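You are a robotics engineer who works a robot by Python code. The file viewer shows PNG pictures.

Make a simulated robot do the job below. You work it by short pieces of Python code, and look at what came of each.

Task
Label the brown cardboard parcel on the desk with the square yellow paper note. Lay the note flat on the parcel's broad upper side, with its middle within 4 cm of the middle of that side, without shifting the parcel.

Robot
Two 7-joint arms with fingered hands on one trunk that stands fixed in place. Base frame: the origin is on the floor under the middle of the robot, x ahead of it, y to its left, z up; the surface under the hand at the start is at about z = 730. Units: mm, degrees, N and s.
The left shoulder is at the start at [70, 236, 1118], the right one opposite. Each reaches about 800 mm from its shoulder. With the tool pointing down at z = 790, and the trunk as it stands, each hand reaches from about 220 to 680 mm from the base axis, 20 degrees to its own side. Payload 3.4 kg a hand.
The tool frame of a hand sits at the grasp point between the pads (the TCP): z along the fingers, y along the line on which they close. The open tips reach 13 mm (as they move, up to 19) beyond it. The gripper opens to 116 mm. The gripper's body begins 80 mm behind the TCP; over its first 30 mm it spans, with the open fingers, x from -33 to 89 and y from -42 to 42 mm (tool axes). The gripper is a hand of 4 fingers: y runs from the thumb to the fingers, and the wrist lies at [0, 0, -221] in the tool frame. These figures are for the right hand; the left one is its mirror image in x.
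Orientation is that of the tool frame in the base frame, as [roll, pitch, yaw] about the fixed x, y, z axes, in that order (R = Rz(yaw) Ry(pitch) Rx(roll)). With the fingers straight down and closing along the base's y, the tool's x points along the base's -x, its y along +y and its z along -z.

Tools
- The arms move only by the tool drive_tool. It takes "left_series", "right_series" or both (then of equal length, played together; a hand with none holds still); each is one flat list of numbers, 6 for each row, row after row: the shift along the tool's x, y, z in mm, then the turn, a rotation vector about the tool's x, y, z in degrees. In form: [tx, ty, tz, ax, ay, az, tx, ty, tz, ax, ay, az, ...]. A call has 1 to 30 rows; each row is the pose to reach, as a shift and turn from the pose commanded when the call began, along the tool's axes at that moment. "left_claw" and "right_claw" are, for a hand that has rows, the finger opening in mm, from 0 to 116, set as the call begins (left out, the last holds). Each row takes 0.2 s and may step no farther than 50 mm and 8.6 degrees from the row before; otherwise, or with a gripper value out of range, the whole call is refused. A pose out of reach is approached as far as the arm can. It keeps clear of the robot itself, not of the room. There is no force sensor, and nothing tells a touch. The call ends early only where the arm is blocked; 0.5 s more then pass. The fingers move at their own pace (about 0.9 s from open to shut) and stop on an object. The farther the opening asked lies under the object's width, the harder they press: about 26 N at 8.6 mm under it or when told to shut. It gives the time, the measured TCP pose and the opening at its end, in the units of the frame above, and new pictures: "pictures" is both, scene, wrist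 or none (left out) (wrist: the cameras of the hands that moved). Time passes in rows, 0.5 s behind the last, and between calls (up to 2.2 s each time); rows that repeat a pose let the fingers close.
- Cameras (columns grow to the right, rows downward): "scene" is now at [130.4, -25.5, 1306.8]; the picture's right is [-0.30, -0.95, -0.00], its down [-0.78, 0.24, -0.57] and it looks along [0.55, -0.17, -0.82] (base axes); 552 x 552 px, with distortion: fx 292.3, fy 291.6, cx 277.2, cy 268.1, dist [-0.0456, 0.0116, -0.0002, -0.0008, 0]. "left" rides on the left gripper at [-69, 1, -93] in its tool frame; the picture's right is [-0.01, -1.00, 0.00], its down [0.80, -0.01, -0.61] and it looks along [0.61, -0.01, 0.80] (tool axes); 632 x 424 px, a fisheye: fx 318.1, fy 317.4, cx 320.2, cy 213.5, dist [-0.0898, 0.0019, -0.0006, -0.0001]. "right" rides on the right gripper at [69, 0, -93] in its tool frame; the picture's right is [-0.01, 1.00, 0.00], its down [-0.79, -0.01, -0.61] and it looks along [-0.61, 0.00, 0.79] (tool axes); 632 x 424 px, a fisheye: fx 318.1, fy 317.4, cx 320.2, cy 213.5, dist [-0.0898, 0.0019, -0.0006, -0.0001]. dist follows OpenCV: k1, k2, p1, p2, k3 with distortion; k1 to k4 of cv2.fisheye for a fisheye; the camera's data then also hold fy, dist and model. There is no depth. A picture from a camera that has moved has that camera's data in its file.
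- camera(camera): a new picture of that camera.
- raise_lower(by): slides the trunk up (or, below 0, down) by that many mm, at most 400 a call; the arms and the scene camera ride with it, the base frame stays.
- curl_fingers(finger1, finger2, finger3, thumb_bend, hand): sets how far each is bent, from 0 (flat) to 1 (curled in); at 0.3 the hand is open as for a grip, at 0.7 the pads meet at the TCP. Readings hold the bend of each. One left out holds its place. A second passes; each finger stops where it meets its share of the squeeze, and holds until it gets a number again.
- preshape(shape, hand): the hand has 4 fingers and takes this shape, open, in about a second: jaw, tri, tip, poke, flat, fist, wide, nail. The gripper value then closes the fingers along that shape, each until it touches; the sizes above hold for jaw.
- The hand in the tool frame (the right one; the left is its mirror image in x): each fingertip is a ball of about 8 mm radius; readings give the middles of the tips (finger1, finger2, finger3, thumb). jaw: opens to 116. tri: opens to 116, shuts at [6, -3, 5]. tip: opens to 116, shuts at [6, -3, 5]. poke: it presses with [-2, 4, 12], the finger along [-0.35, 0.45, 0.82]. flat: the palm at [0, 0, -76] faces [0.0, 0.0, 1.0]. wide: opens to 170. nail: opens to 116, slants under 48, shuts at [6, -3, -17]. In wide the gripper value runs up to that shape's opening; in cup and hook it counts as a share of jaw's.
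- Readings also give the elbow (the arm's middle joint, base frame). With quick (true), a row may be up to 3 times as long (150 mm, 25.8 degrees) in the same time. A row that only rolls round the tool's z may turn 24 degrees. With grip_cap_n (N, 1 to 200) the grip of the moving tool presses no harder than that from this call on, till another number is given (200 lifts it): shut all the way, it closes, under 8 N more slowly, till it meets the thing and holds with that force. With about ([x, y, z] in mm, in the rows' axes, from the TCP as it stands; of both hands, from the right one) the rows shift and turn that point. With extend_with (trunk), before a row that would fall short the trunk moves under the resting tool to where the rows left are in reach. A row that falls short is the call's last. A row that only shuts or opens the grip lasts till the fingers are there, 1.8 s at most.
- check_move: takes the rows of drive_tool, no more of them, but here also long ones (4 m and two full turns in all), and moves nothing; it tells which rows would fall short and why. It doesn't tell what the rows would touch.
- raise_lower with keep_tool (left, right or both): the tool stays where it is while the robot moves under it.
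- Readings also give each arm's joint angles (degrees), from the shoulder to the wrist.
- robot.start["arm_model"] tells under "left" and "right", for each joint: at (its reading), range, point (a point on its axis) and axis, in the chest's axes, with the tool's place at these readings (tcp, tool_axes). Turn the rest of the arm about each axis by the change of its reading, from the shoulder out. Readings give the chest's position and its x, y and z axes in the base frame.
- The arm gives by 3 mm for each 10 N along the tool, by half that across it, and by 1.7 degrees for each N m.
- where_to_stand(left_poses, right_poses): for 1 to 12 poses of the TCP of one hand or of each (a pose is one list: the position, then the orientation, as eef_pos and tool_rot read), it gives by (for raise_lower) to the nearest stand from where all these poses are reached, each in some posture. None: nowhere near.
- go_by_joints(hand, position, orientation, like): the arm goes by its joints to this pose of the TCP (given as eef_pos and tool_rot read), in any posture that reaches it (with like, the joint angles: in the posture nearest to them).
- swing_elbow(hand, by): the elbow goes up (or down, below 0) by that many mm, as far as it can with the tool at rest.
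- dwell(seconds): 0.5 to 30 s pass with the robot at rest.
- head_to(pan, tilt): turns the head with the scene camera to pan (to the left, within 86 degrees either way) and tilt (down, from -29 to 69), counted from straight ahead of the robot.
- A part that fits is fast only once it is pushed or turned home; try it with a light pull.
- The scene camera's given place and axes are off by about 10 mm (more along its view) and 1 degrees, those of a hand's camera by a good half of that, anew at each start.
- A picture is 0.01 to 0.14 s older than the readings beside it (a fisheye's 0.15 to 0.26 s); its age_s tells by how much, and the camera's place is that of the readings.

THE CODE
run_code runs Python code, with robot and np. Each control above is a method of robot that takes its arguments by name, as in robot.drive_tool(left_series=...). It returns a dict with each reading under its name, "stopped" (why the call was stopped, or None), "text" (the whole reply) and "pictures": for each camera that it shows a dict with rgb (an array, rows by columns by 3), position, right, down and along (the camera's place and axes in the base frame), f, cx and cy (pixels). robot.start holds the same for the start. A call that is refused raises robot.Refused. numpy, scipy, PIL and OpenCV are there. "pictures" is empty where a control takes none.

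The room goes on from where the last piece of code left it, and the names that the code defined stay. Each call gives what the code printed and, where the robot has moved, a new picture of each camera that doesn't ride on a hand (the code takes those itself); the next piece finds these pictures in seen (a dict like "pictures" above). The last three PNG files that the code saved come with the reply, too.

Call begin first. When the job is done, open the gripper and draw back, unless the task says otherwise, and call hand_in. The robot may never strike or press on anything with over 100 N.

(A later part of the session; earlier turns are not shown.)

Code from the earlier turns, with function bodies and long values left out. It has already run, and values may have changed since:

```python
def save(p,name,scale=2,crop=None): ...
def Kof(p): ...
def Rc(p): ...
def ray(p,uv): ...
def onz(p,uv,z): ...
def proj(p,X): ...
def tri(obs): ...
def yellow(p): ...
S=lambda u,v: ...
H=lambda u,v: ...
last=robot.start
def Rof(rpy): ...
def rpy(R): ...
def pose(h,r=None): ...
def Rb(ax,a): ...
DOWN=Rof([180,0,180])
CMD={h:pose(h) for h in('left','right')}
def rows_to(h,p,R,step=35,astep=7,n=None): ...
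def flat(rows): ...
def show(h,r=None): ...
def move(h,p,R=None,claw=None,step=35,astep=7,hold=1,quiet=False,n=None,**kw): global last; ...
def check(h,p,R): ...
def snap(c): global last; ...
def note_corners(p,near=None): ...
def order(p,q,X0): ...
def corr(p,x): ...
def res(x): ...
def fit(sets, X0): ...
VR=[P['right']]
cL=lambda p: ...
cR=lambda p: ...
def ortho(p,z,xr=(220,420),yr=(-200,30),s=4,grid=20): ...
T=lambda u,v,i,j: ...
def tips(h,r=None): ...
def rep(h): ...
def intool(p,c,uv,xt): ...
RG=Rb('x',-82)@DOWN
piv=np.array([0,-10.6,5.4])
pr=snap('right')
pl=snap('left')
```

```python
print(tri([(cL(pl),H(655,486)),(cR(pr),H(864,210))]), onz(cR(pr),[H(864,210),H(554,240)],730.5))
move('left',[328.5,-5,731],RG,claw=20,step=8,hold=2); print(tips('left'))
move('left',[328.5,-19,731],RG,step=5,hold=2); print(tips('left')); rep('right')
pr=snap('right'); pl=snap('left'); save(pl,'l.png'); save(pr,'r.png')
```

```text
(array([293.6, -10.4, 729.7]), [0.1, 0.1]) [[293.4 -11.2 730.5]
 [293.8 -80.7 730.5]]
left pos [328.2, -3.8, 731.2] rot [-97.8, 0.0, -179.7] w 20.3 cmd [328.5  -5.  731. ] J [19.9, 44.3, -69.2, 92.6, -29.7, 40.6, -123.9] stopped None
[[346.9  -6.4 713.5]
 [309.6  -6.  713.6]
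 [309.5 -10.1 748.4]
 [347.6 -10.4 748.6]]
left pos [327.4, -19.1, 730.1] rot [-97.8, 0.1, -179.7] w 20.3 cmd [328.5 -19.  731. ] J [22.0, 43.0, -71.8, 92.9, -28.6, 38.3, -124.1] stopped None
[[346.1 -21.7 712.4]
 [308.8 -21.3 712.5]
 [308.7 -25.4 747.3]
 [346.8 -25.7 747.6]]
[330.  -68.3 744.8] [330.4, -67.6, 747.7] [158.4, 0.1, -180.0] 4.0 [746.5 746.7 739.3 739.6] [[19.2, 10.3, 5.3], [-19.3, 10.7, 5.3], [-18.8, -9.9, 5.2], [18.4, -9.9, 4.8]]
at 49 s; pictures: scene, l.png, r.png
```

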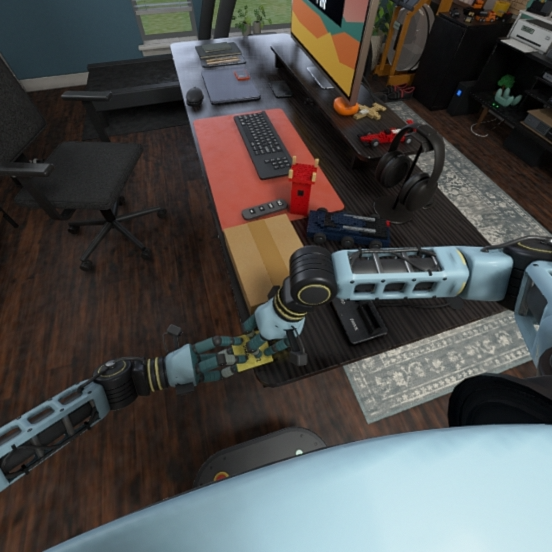

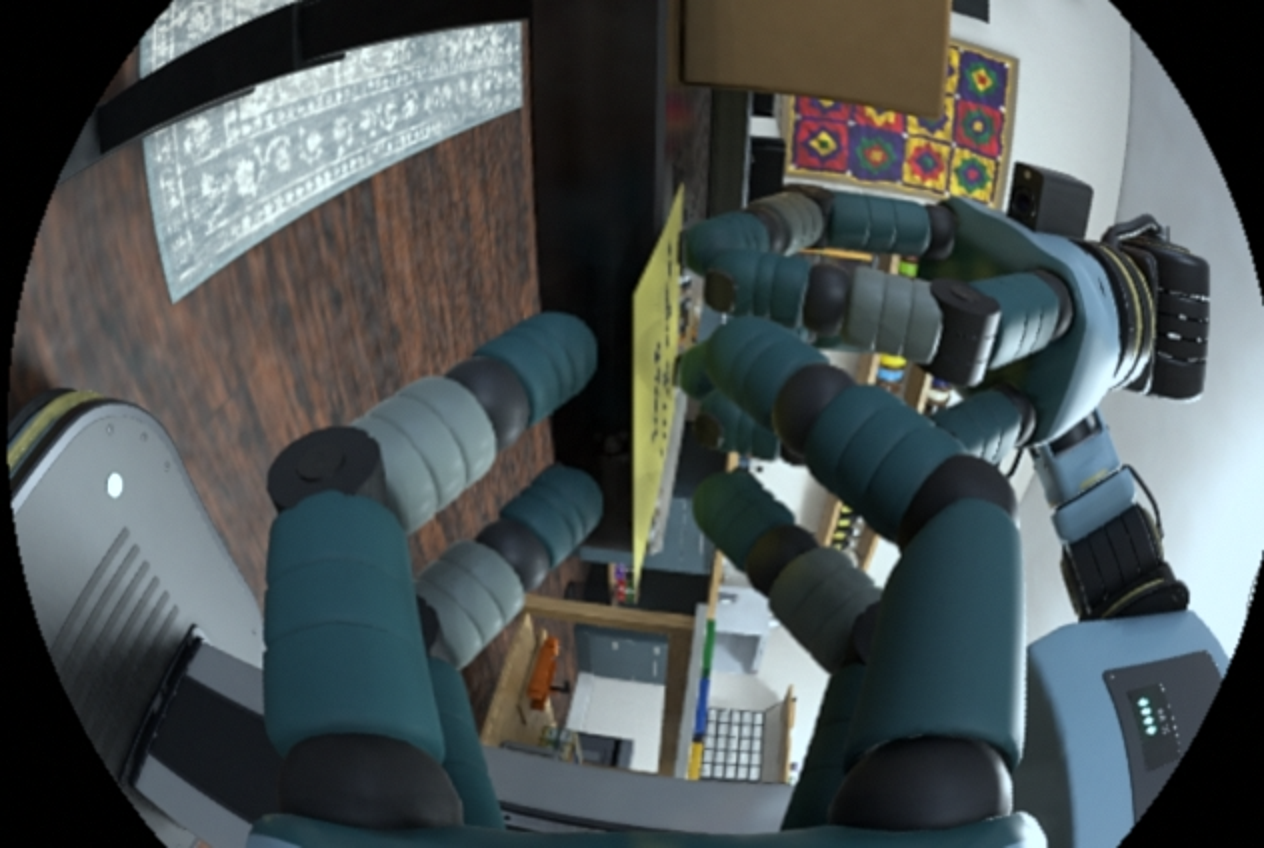

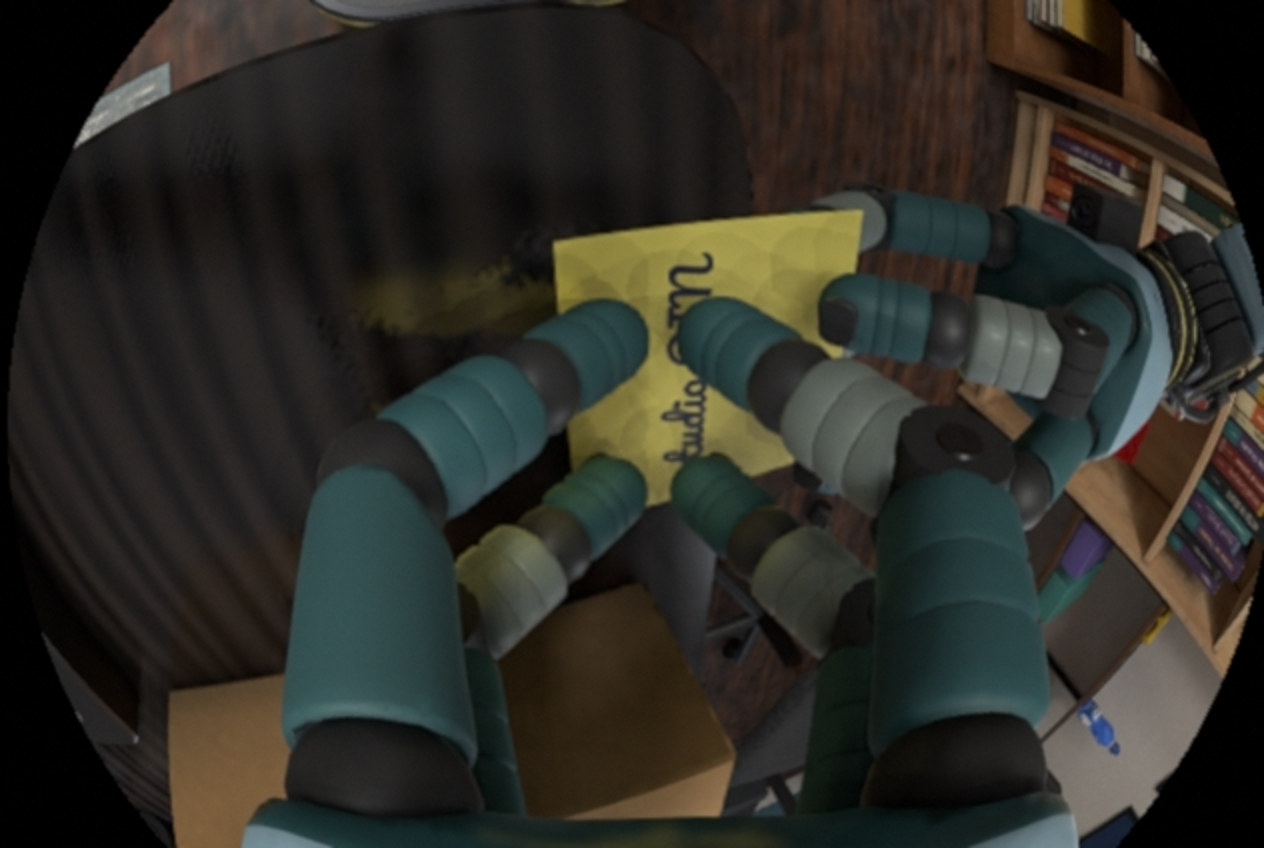

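```python
move('left',[328.5,-19.5,732.5],RG,hold=1,quiet=True)
move('left',[328.5,-19.5,732.5],RG,claw=0,grip_cap_n=10,hold=6); print(tips('left'),last['left_bend']); rep('right')
pr=snap('right'); pl=snap('left'); save(pl,'l.png'); save(pr,'r.png')
```

```text
left pos [328.2, -18.5, 733.1] rot [-97.8, 0.1, -179.7] w 0.1 cmd [328.5 -19.5 732.5] J [22.1, 43.1, -71.8, 93.1, -28.7, 38.1, -123.9] stopped None
[[347.3 -24.1 724.6]
 [308.7 -23.7 727.5]
 [309.2 -25.7 739.8]
 [345.9 -25.5 738.9]] [0.69, 0.71, 0.69, 0.7]
[330.  -68.3 744.8] [330.8, -67.6, 747.9] [158.4, 0.2, -180.0] 4.1 [746.7 747.  739.5 740.3] [[19.2, 10.3, 5.3], [-19.3, 10.7, 5.3], [-18.8, -9.9, 5.2], [18.7, -9.8, 4.2]]
at 52 s; pictures: scene, l.png, r.png
```

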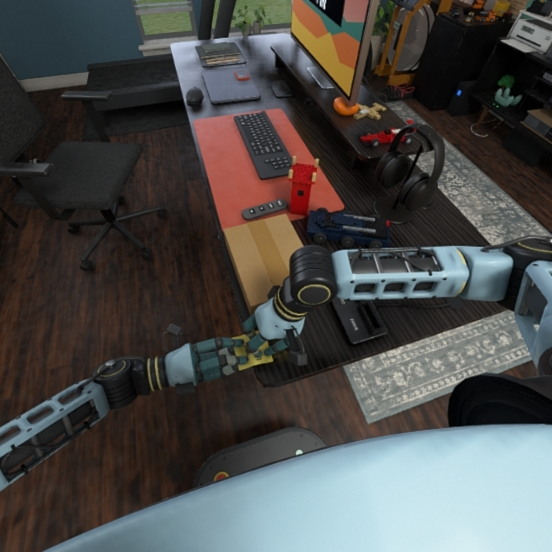

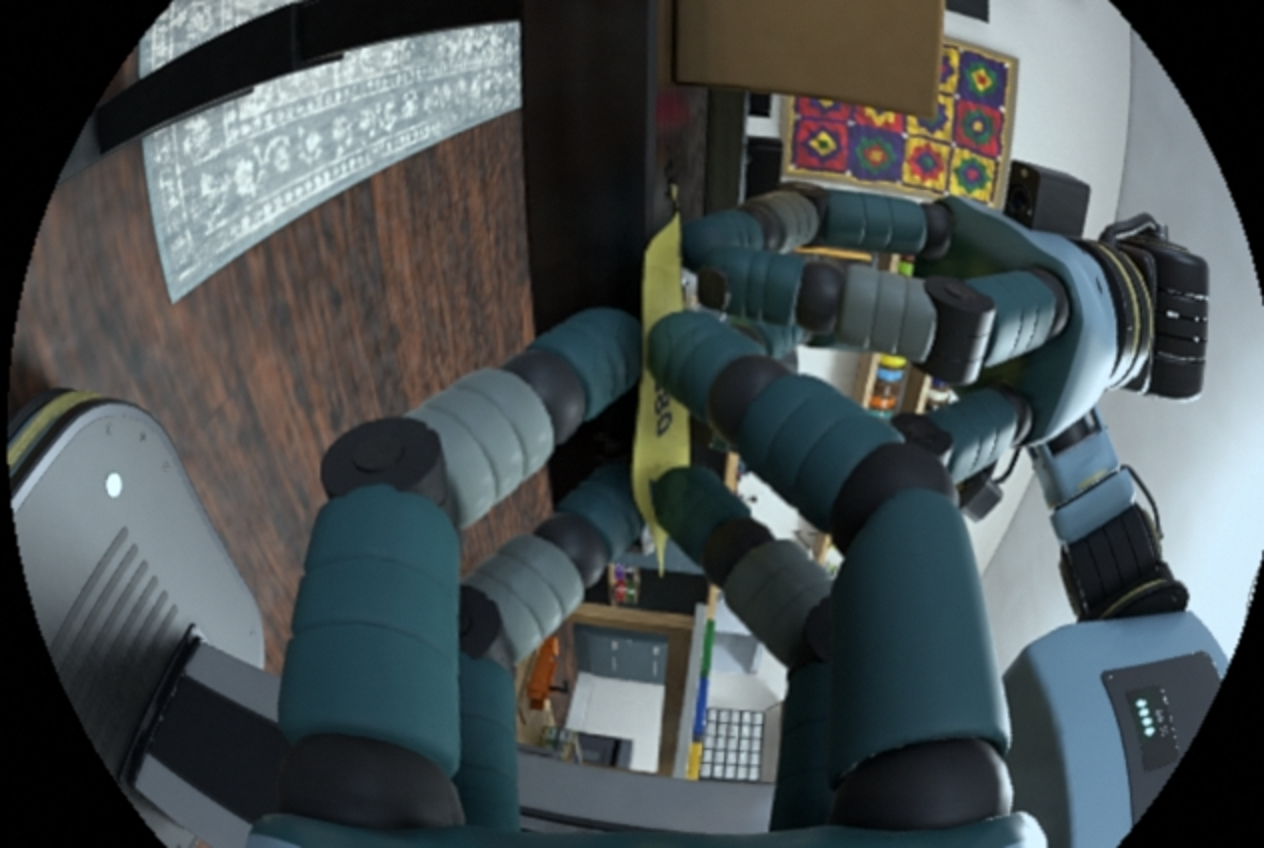

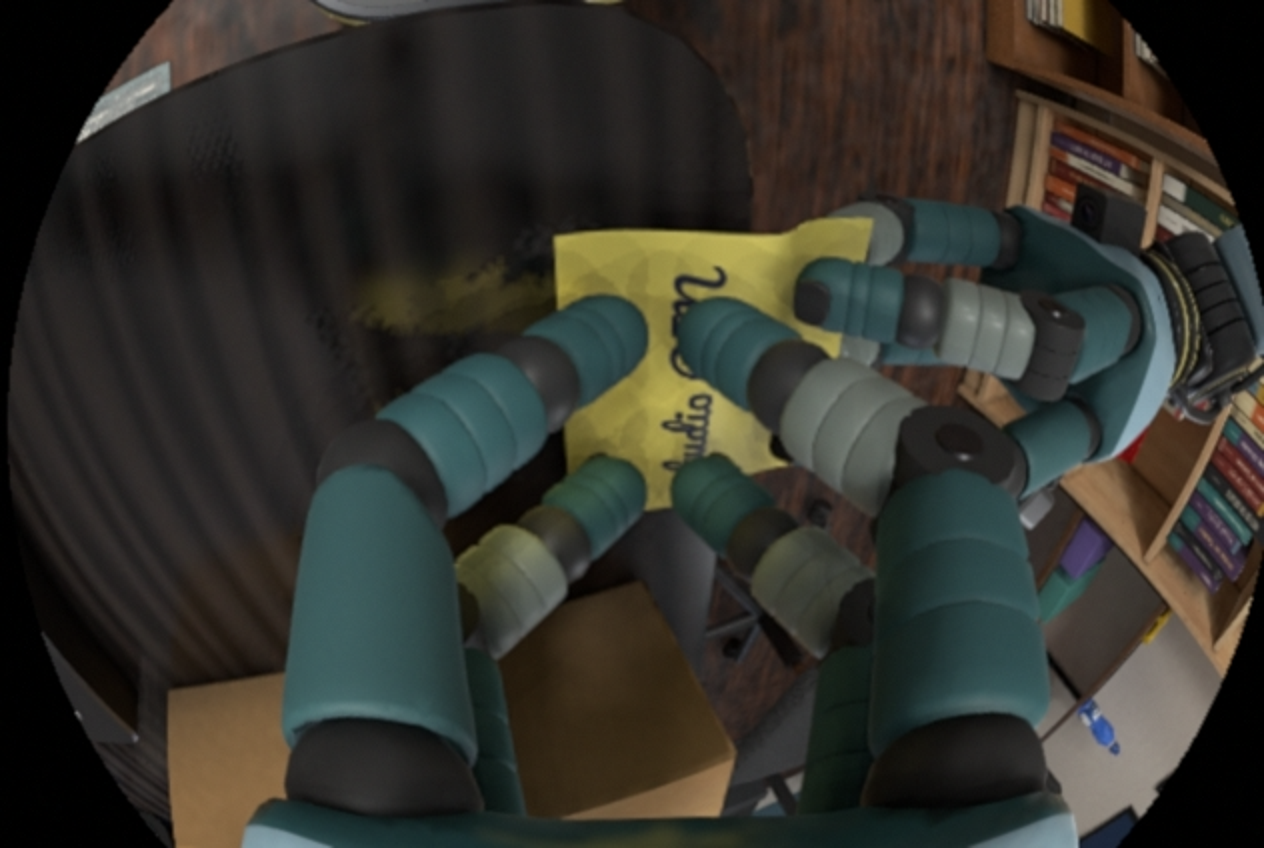

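```python
move('right',CMD['right'][0]+[0,-6,16],step=6,hold=1)
move('right',[330,-150,815],DOWN,step=20,astep=5,hold=1)
pl0=snap('left'); save(pl0,'l0.png')
move('left',[328.5,-19.5,765],RG,step=7,hold=2); print(tips('left'),last['left_bend'])
pr=snap('right'); pl=snap('left'); save(pl,'l.png'); save(pr,'r.png')
```

```text
right pos [330.4, -72.6, 761.4] rot [158.4, 0.2, -180.0] w 4.7 cmd [330.  -74.3 760.8] J [48.7, 52.7, -78.4, 127.4, 63.8, -66.7, -18.6] stopped None
right pos [329.0, -149.2, 816.9] rot [-179.9, 0.0, 180.0] w 4.6 cmd [ 330. -150.  815.] J [61.2, 53.5, -78.3, 133.1, 69.5, -92.7, -12.5] stopped None
left pos [328.4, -19.3, 764.7] rot [-97.9, 0.0, 179.9] w 0.1 cmd [328.5 -19.5 765. ] J [24.4, 47.1, -72.4, 100.7, -30.0, 35.1, -119.0] stopped None
[[347.5 -25.  756.1]
 [310.1 -24.3 759.6]
 [309.2 -26.6 772.6]
 [346.1 -26.4 770.5]] [0.69, 0.71, 0.69, 0.7]
at 57 s; pictures: scene, l0.png, l.png, r.png
```

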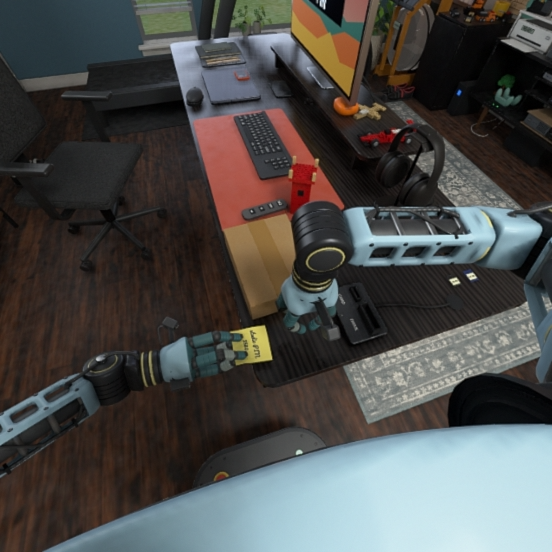

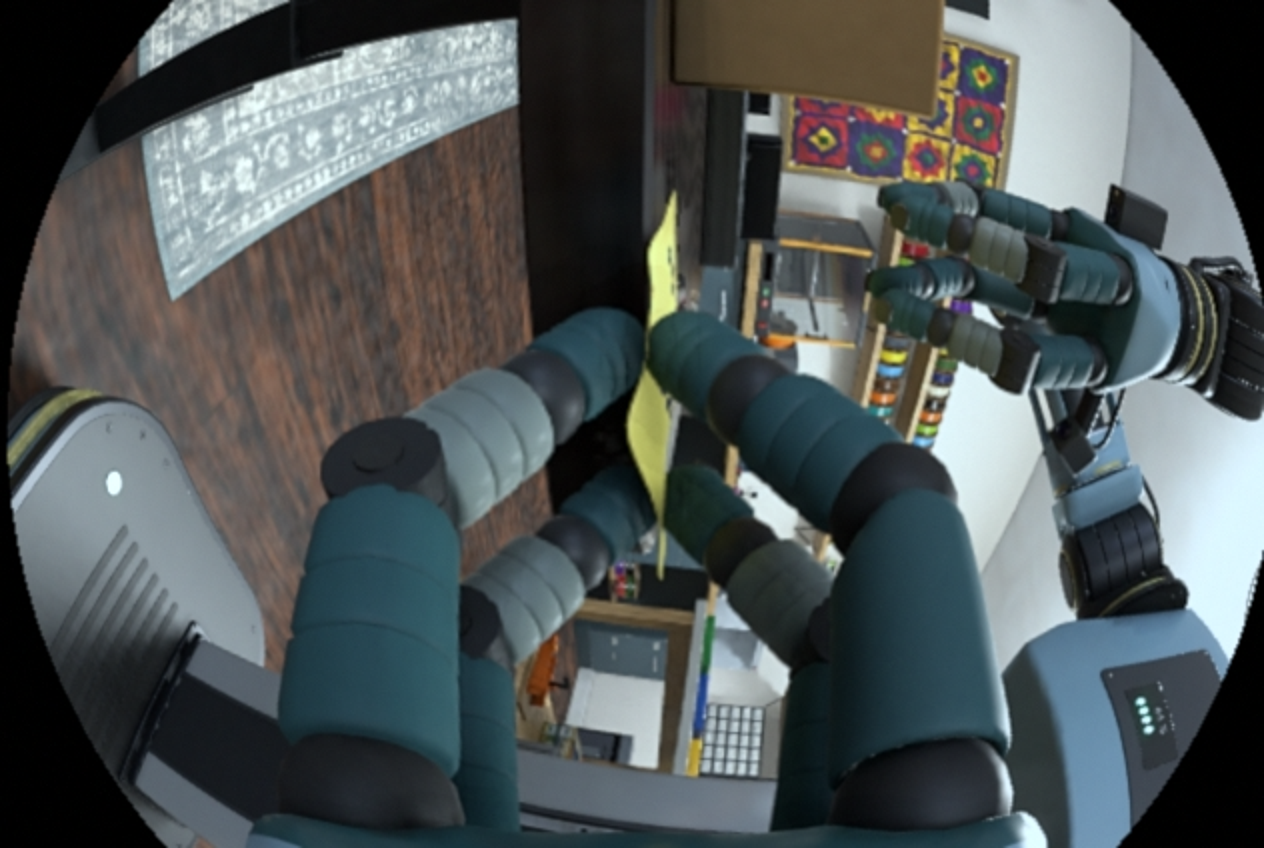

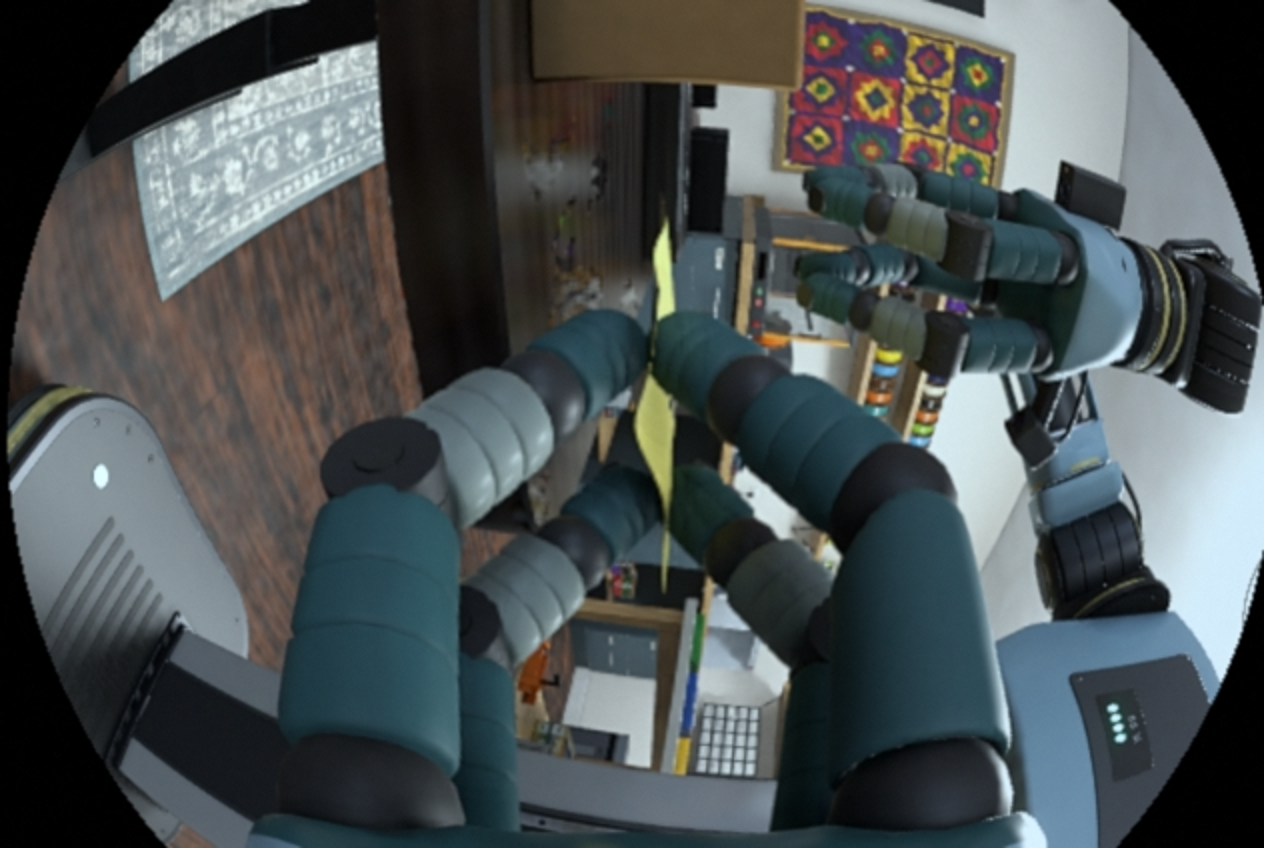

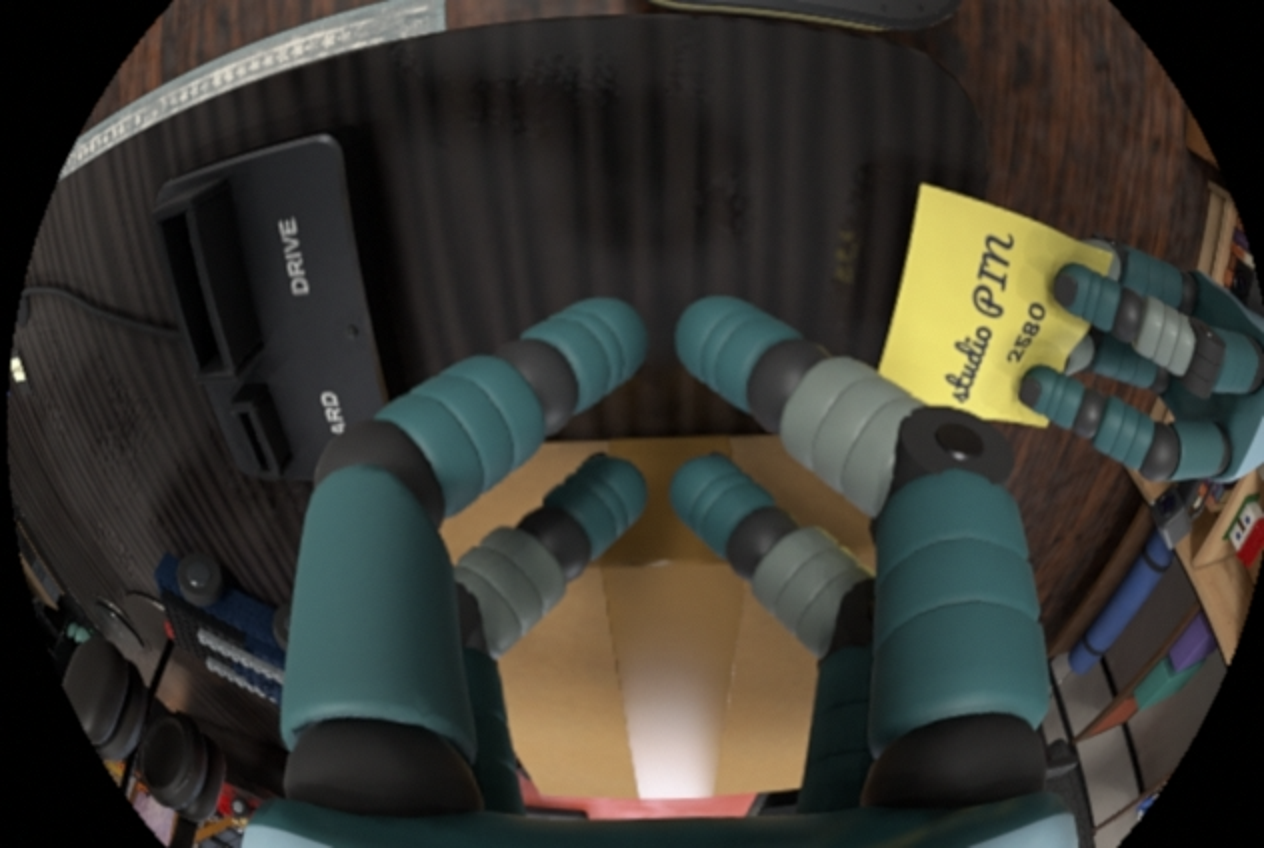

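```python
RP=Rb('z',3)@Rb('x',-45)@DOWN
move('right',[305,-190,900],DOWN,step=25,hold=0)
move('left',[335,-15,860],Rb('x',-70)@DOWN,step=15,astep=3,hold=0)
print(check('left',[507.5,-129,870],RP))
move('left',[507.5,-129,870],RP,step=15,astep=3,hold=2)
move('right',[305,-190,900],DOWN,claw=116,hold=5)
pr=snap('right'); pl=snap('left'); save(pl,'l.png'); save(pr,'r.png')
```

```text
right pos [304.7, -188.7, 901.1] rot [-179.8, 0.1, 180.0] w 4.6 cmd [ 305. -190.  900.] J [68.0, 65.1, -66.9, 143.4, 86.8, -99.1, -13.7] stopped None
left pos [335.3, -14.1, 860.5] rot [-109.7, 0.0, -179.9] w 0.1 cmd [335. -15. 860.] J [55.9, 59.2, -90.9, 123.9, -49.5, 20.5, -78.9] stopped None
every row is in reach
left fingertips at the last pose, as now bent (base frame): [[526.0, -126.0, 861.0], [488.0, -130.0, 864.0], [489.0, -140.0, 873.0], [525.0, -136.0, 872.0]]
left pos [508.0, -128.1, 869.6] rot [-134.7, 0.2, -176.9] w 0.1 cmd [ 507.5 -129.   870. ] J [90.3, 14.8, -106.9, 79.2, -57.0, 34.0, -41.9] stopped None
right pos [304.6, -188.7, 901.5] rot [-179.8, -0.1, 180.0] w 114.9 cmd [ 305. -190.  900.] J [68.1, 64.8, -66.9, 143.4, 86.8, -99.2, -13.5] stopped None
at 68 s; pictures: scene, l.png, r.png
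```

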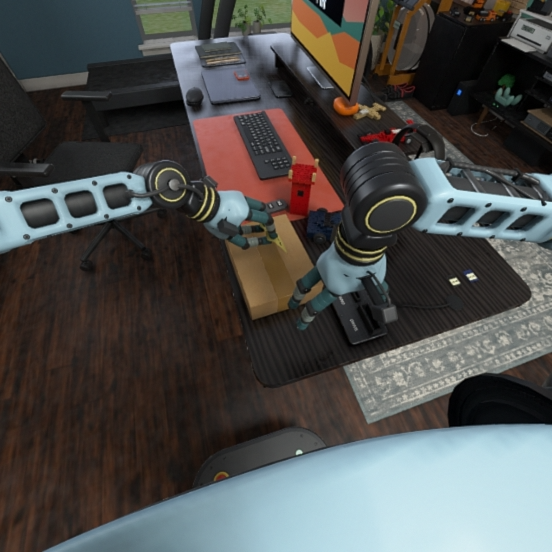

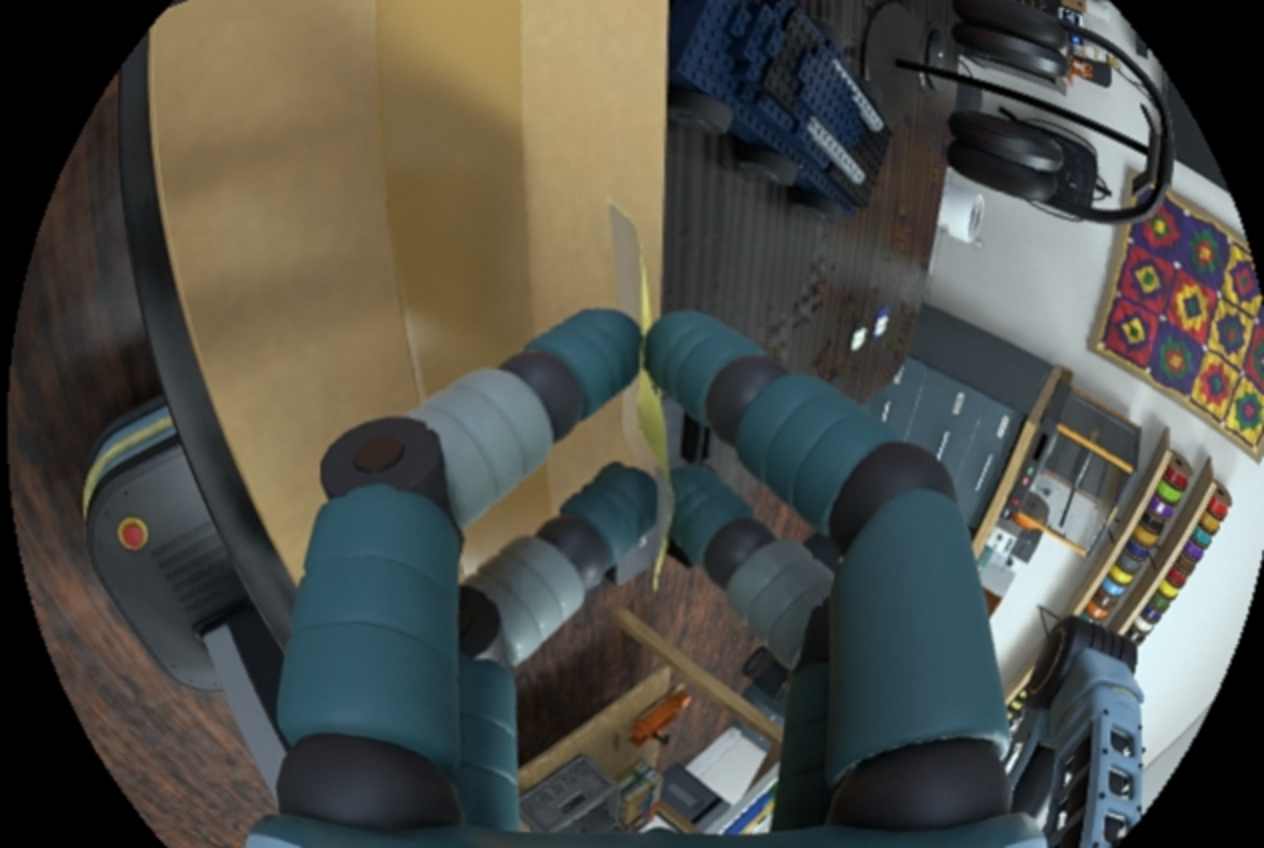

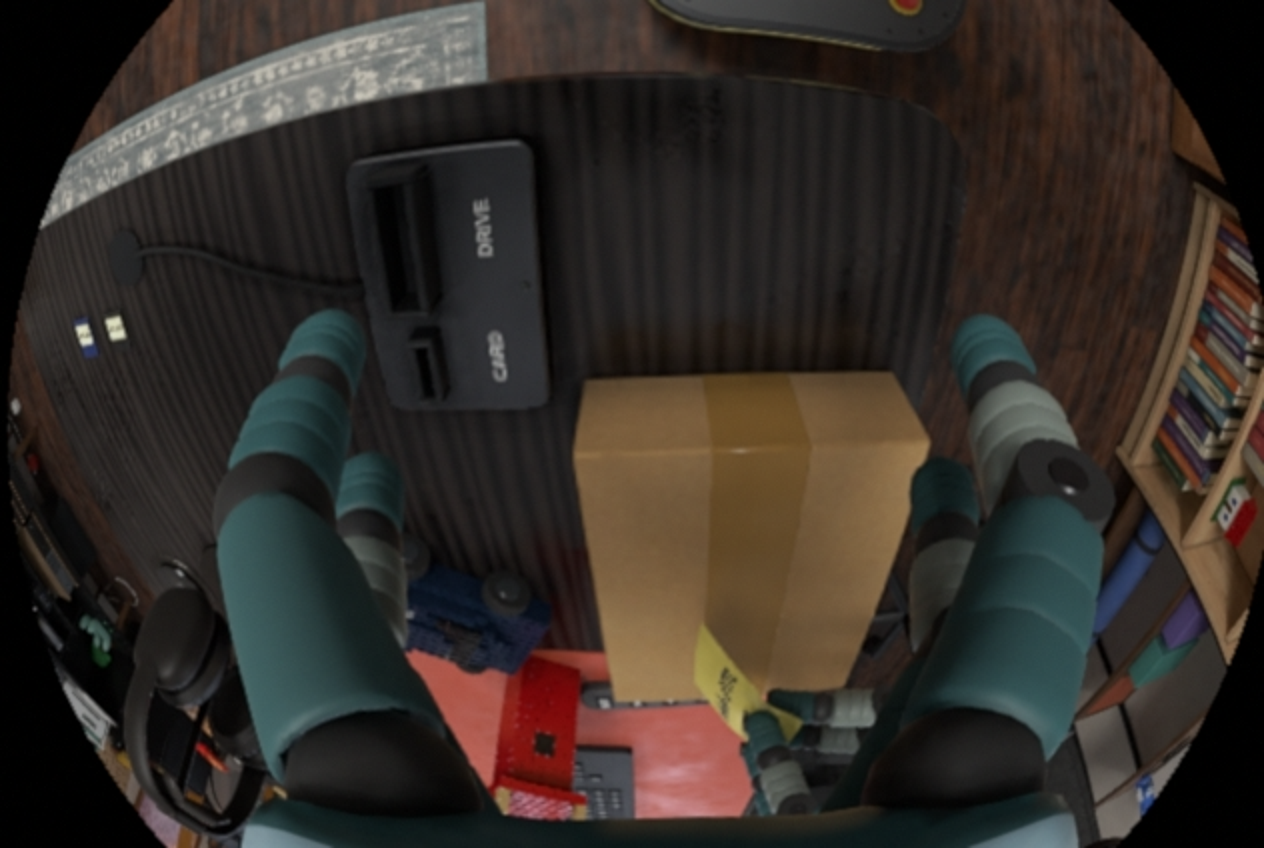

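```python
print(tri([(cL(pl),H(608,199)),(cR(pr),H(696,684))]), tri([(cL(pl),H(622,420)),(cR(pr),H(704,624))]),tri([(cL(pl),H(655,590)),(cR(pr),H(803,722))]))
move('left',[507.5,-133,845],RP,step=6,hold=1)
move('left',[507.5,-133,835],RP,step=4,hold=2)
pr=snap('right'); pl=snap('left'); save(pl,'l.png'); save(pr,'r.png',5,(270,260,490,410))
```

```text
(array([ 541.7, -162.5,  819.8]), [0.2, 0.2]) (array([ 474.7, -164.5,  824.8]), [1.2, 1.2]) (array([ 477.2, -123.2,  879.5]), [0.7, 0.7])
left pos [506.5, -131.9, 845.6] rot [-134.7, 0.1, -176.9] w 0.1 cmd [ 507.5 -133.   845. ] J [87.1, 13.3, -107.3, 76.7, -57.6, 32.7, -43.8] stopped None
left pos [508.2, -131.8, 835.8] rot [-134.7, 0.1, -176.9] w 0.1 cmd [ 507.5 -133.   835. ] J [85.7, 12.7, -107.3, 75.4, -57.8, 32.4, -44.8] stopped None
at 70 s; pictures: scene, l.png, r.png
```

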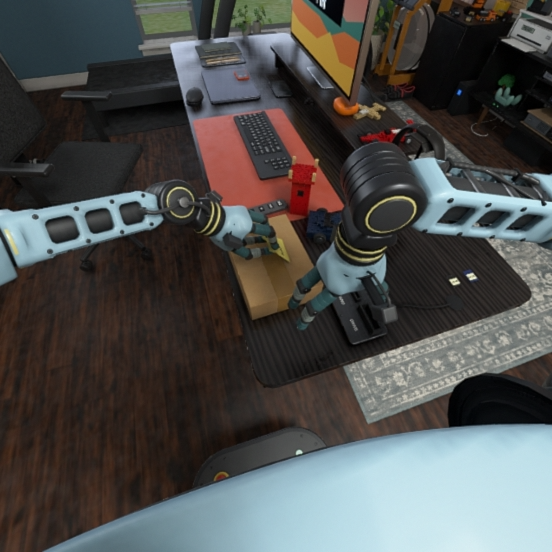

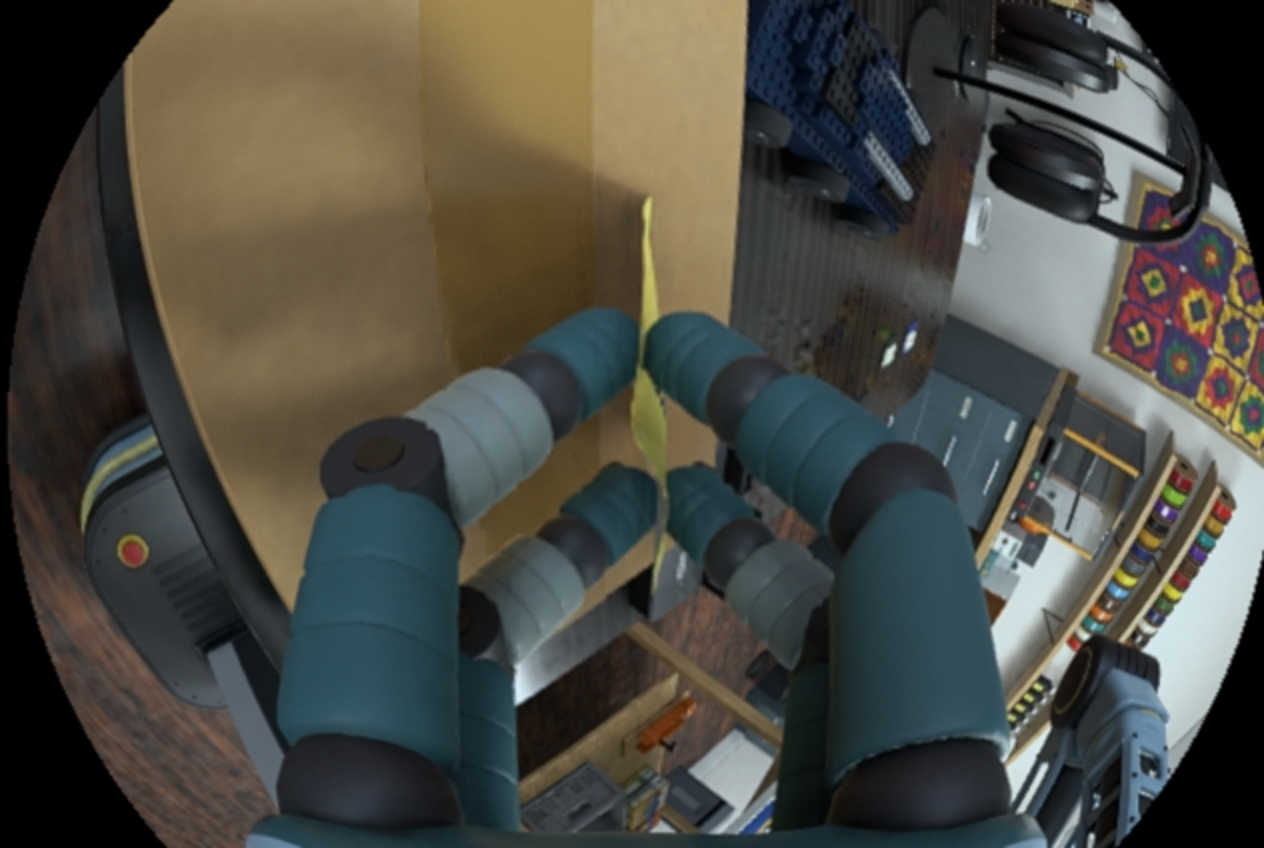

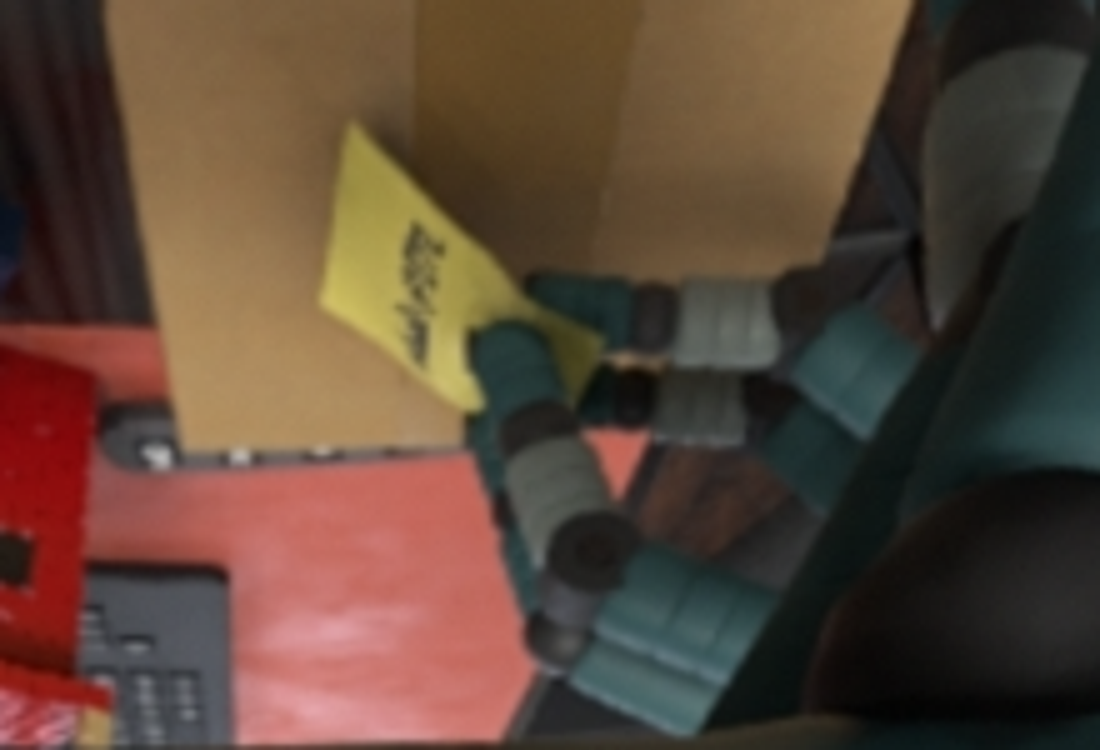

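```python
move('left',[507.5,-130,827],RP,step=3,hold=1)
move('left',[507.5,-130,827],RP,claw=12,hold=5); print(tips('left'))
pr=snap('right'); pl=snap('left'); save(pl,'l.png'); save(pr,'r.png',5,(270,260,490,410))
```

```text
left pos [507.1, -130.4, 827.9] rot [-134.7, 0.1, -176.9] w 0.1 cmd [ 507.5 -130.   827. ] J [84.7, 13.1, -107.4, 75.5, -58.0, 31.9, -45.6] stopped None
left pos [507.2, -130.4, 827.9] rot [-134.7, 0.1, -176.9] w 13.3 cmd [ 507.5 -130.   827. ] J [84.7, 13.1, -107.5, 75.4, -58.1, 32.0, -45.6] stopped None
[[ 525.6 -123.2  814.4]
 [ 488.1 -124.5  814.7]
 [ 489.  -144.4  834.6]
 [ 525.8 -142.7  834.7]]
at 73 s; pictures: scene, l.png, r.png
```

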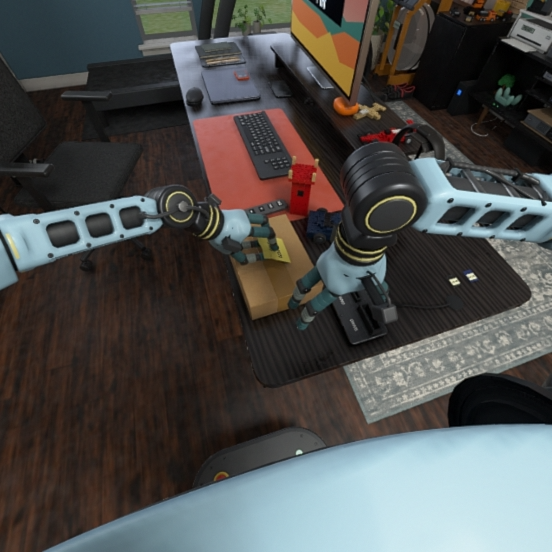

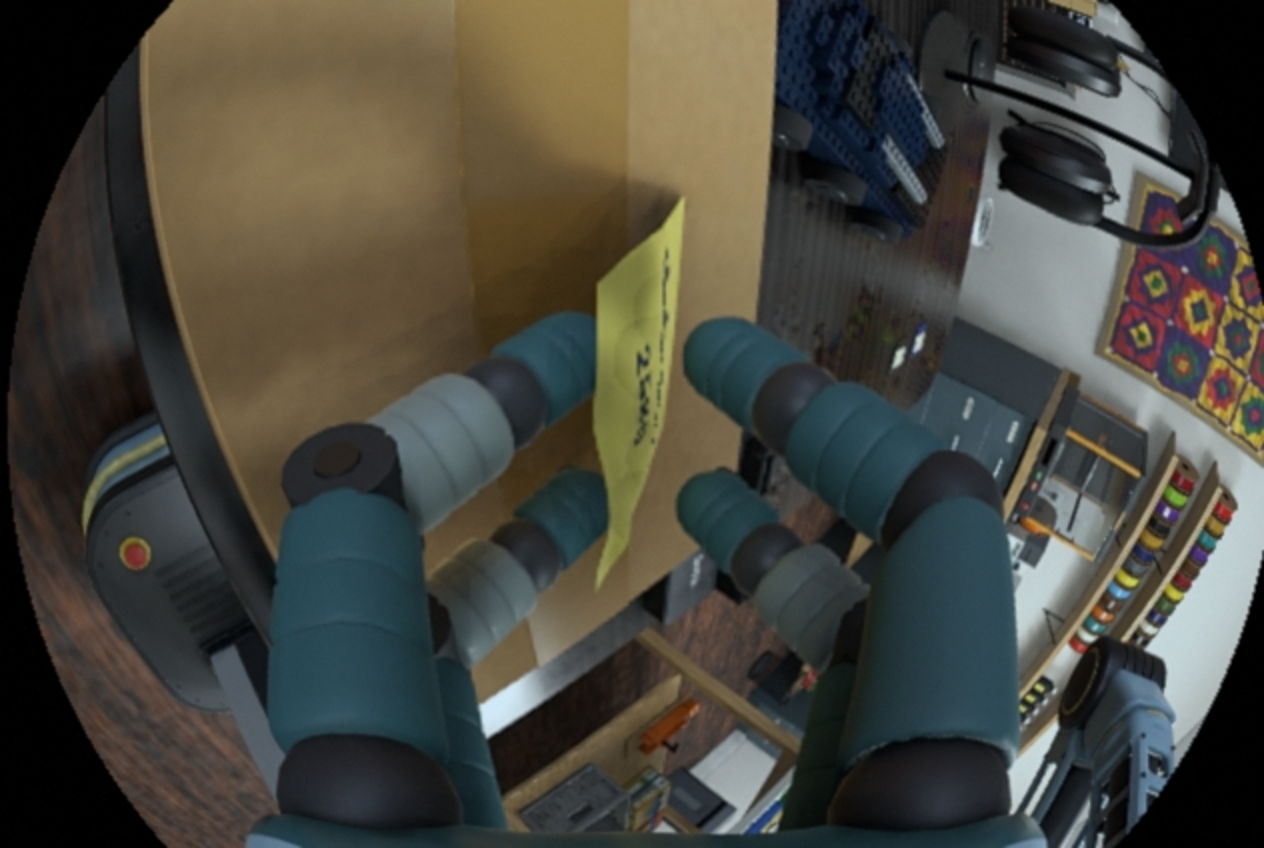

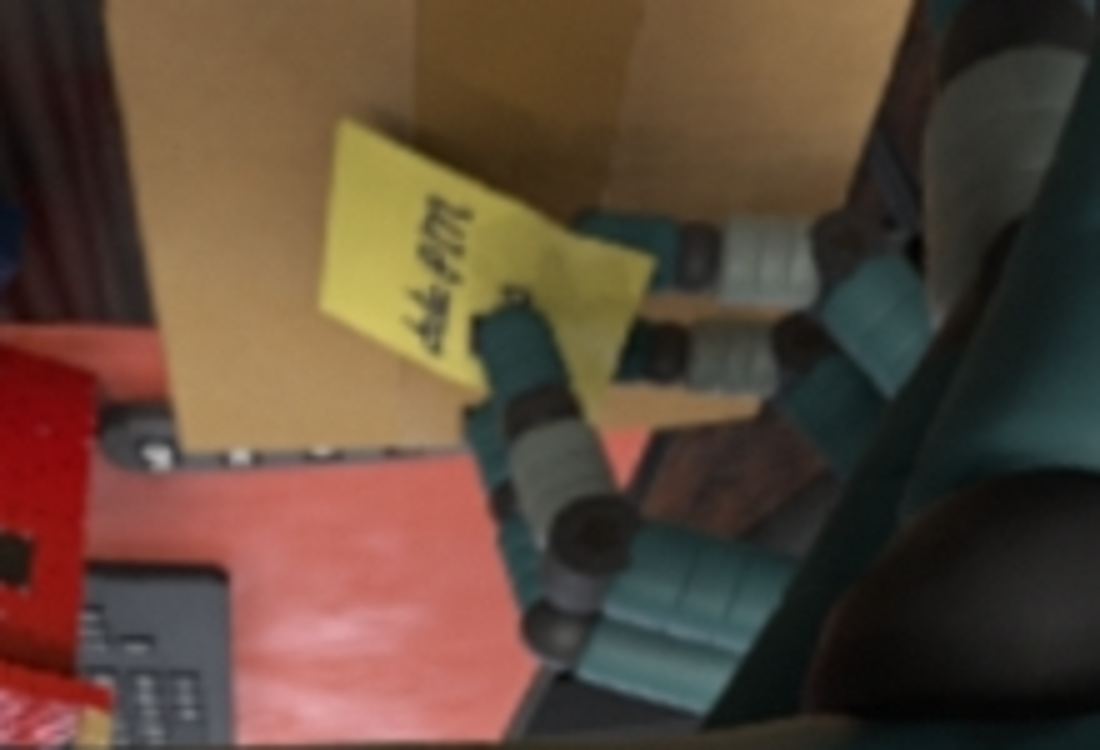

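```python
Z=lambda u,v:(270+(u+.5)/5-.5,260+(v+.5)/5-.5)
print(onz(cR(pr),[Z(342,117),Z(318,307)],790.5))
move('left',[507,-116,826],RP,step=3,hold=1); print(tips('left'))
pr=snap('right'); pl=snap('left'); save(pl,'l.png'); save(pr,'r.png',5,(270,260,490,410))
```

```text
[[ 471.4 -175.4  790.5]
 [ 541.6 -178.   790.5]]
left pos [506.7, -114.7, 826.5] rot [-134.7, 0.2, -176.9] w 13.3 cmd [ 507. -116.  826.] J [84.7, 15.8, -107.4, 77.5, -58.2, 32.1, -46.5] stopped None
[[ 525.1 -107.5  813. ]
 [ 487.6 -108.8  813.3]
 [ 488.5 -128.7  833.1]
 [ 525.3 -127.   833.3]]
at 74 s; pictures: scene, l.png, r.png
```

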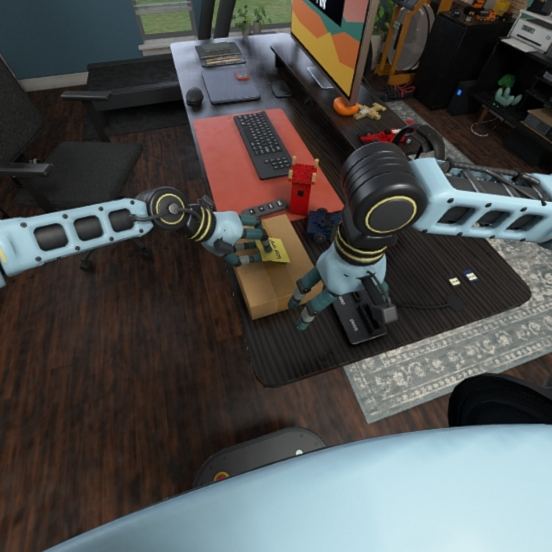

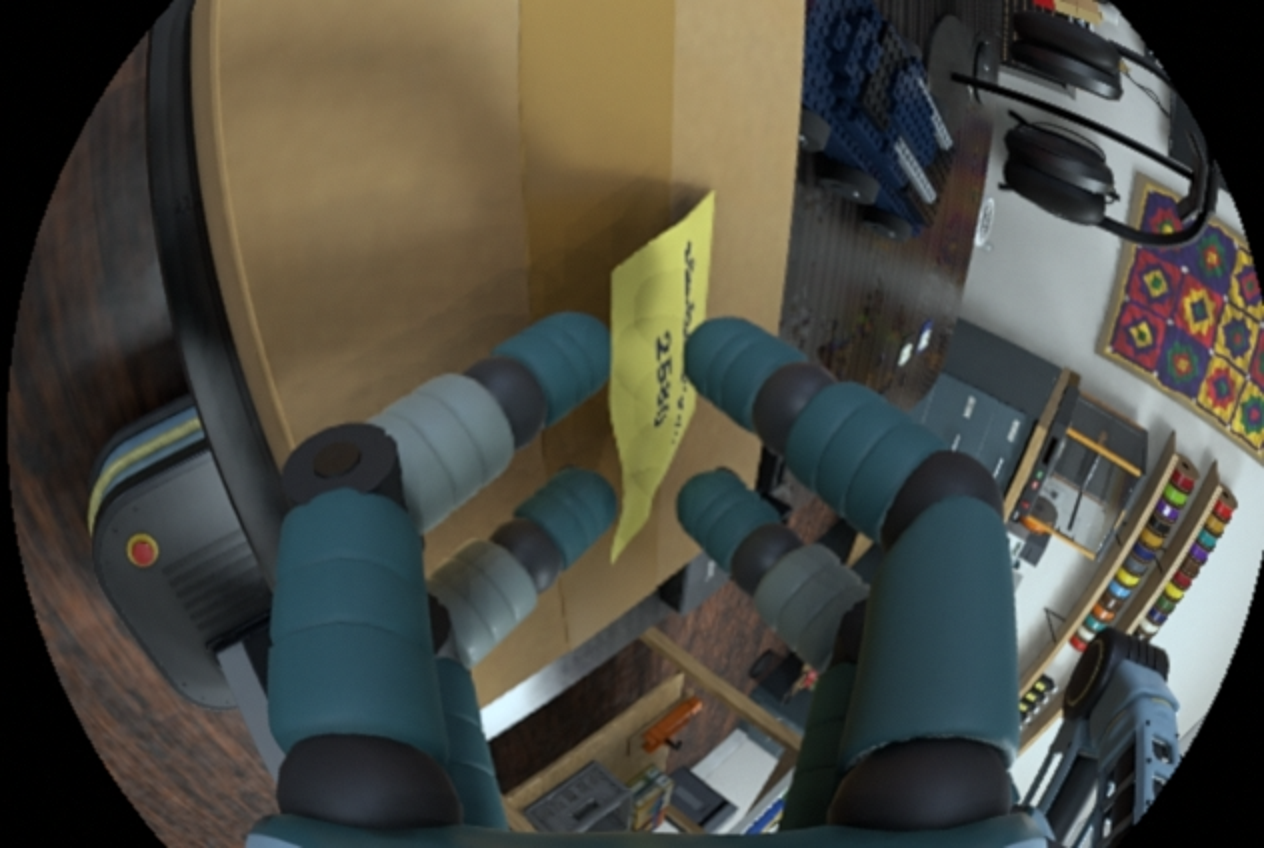

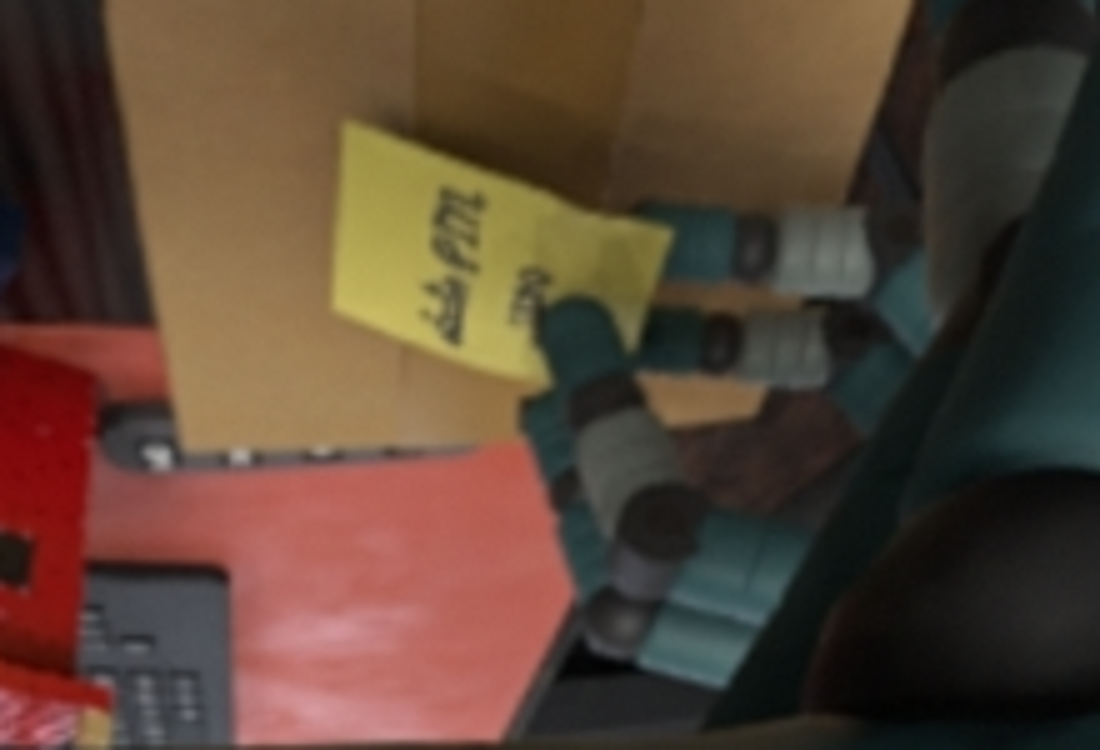

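```python
move('left',[506.5,-104,821],RP,step=2.5,hold=0)
move('left',[506,-88,821],RP,step=3,hold=2); print(tips('left'))
pr=snap('right'); pl=snap('left'); save(pl,'l.png'); save(pr,'r.png',5,(270,240,490,390))
```

```text
left pos [506.2, -103.0, 821.8] rot [-134.7, 0.1, -176.9] w 13.3 cmd [ 506.5 -104.   821. ] J [84.0, 17.9, -107.3, 78.8, -58.3, 32.0, -47.6] stopped None
left pos [505.0, -86.8, 821.2] rot [-134.7, 0.1, -176.9] w 13.3 cmd [506. -88. 821.] J [84.0, 20.8, -107.1, 81.0, -58.4, 32.4, -48.6] stopped None
[[ 523.4  -79.6  807.7]
 [ 485.9  -80.9  808. ]
 [ 486.8 -100.8  827.9]
 [ 523.6  -99.1  828. ]]
at 78 s; pictures: scene, l.png, r.png
```

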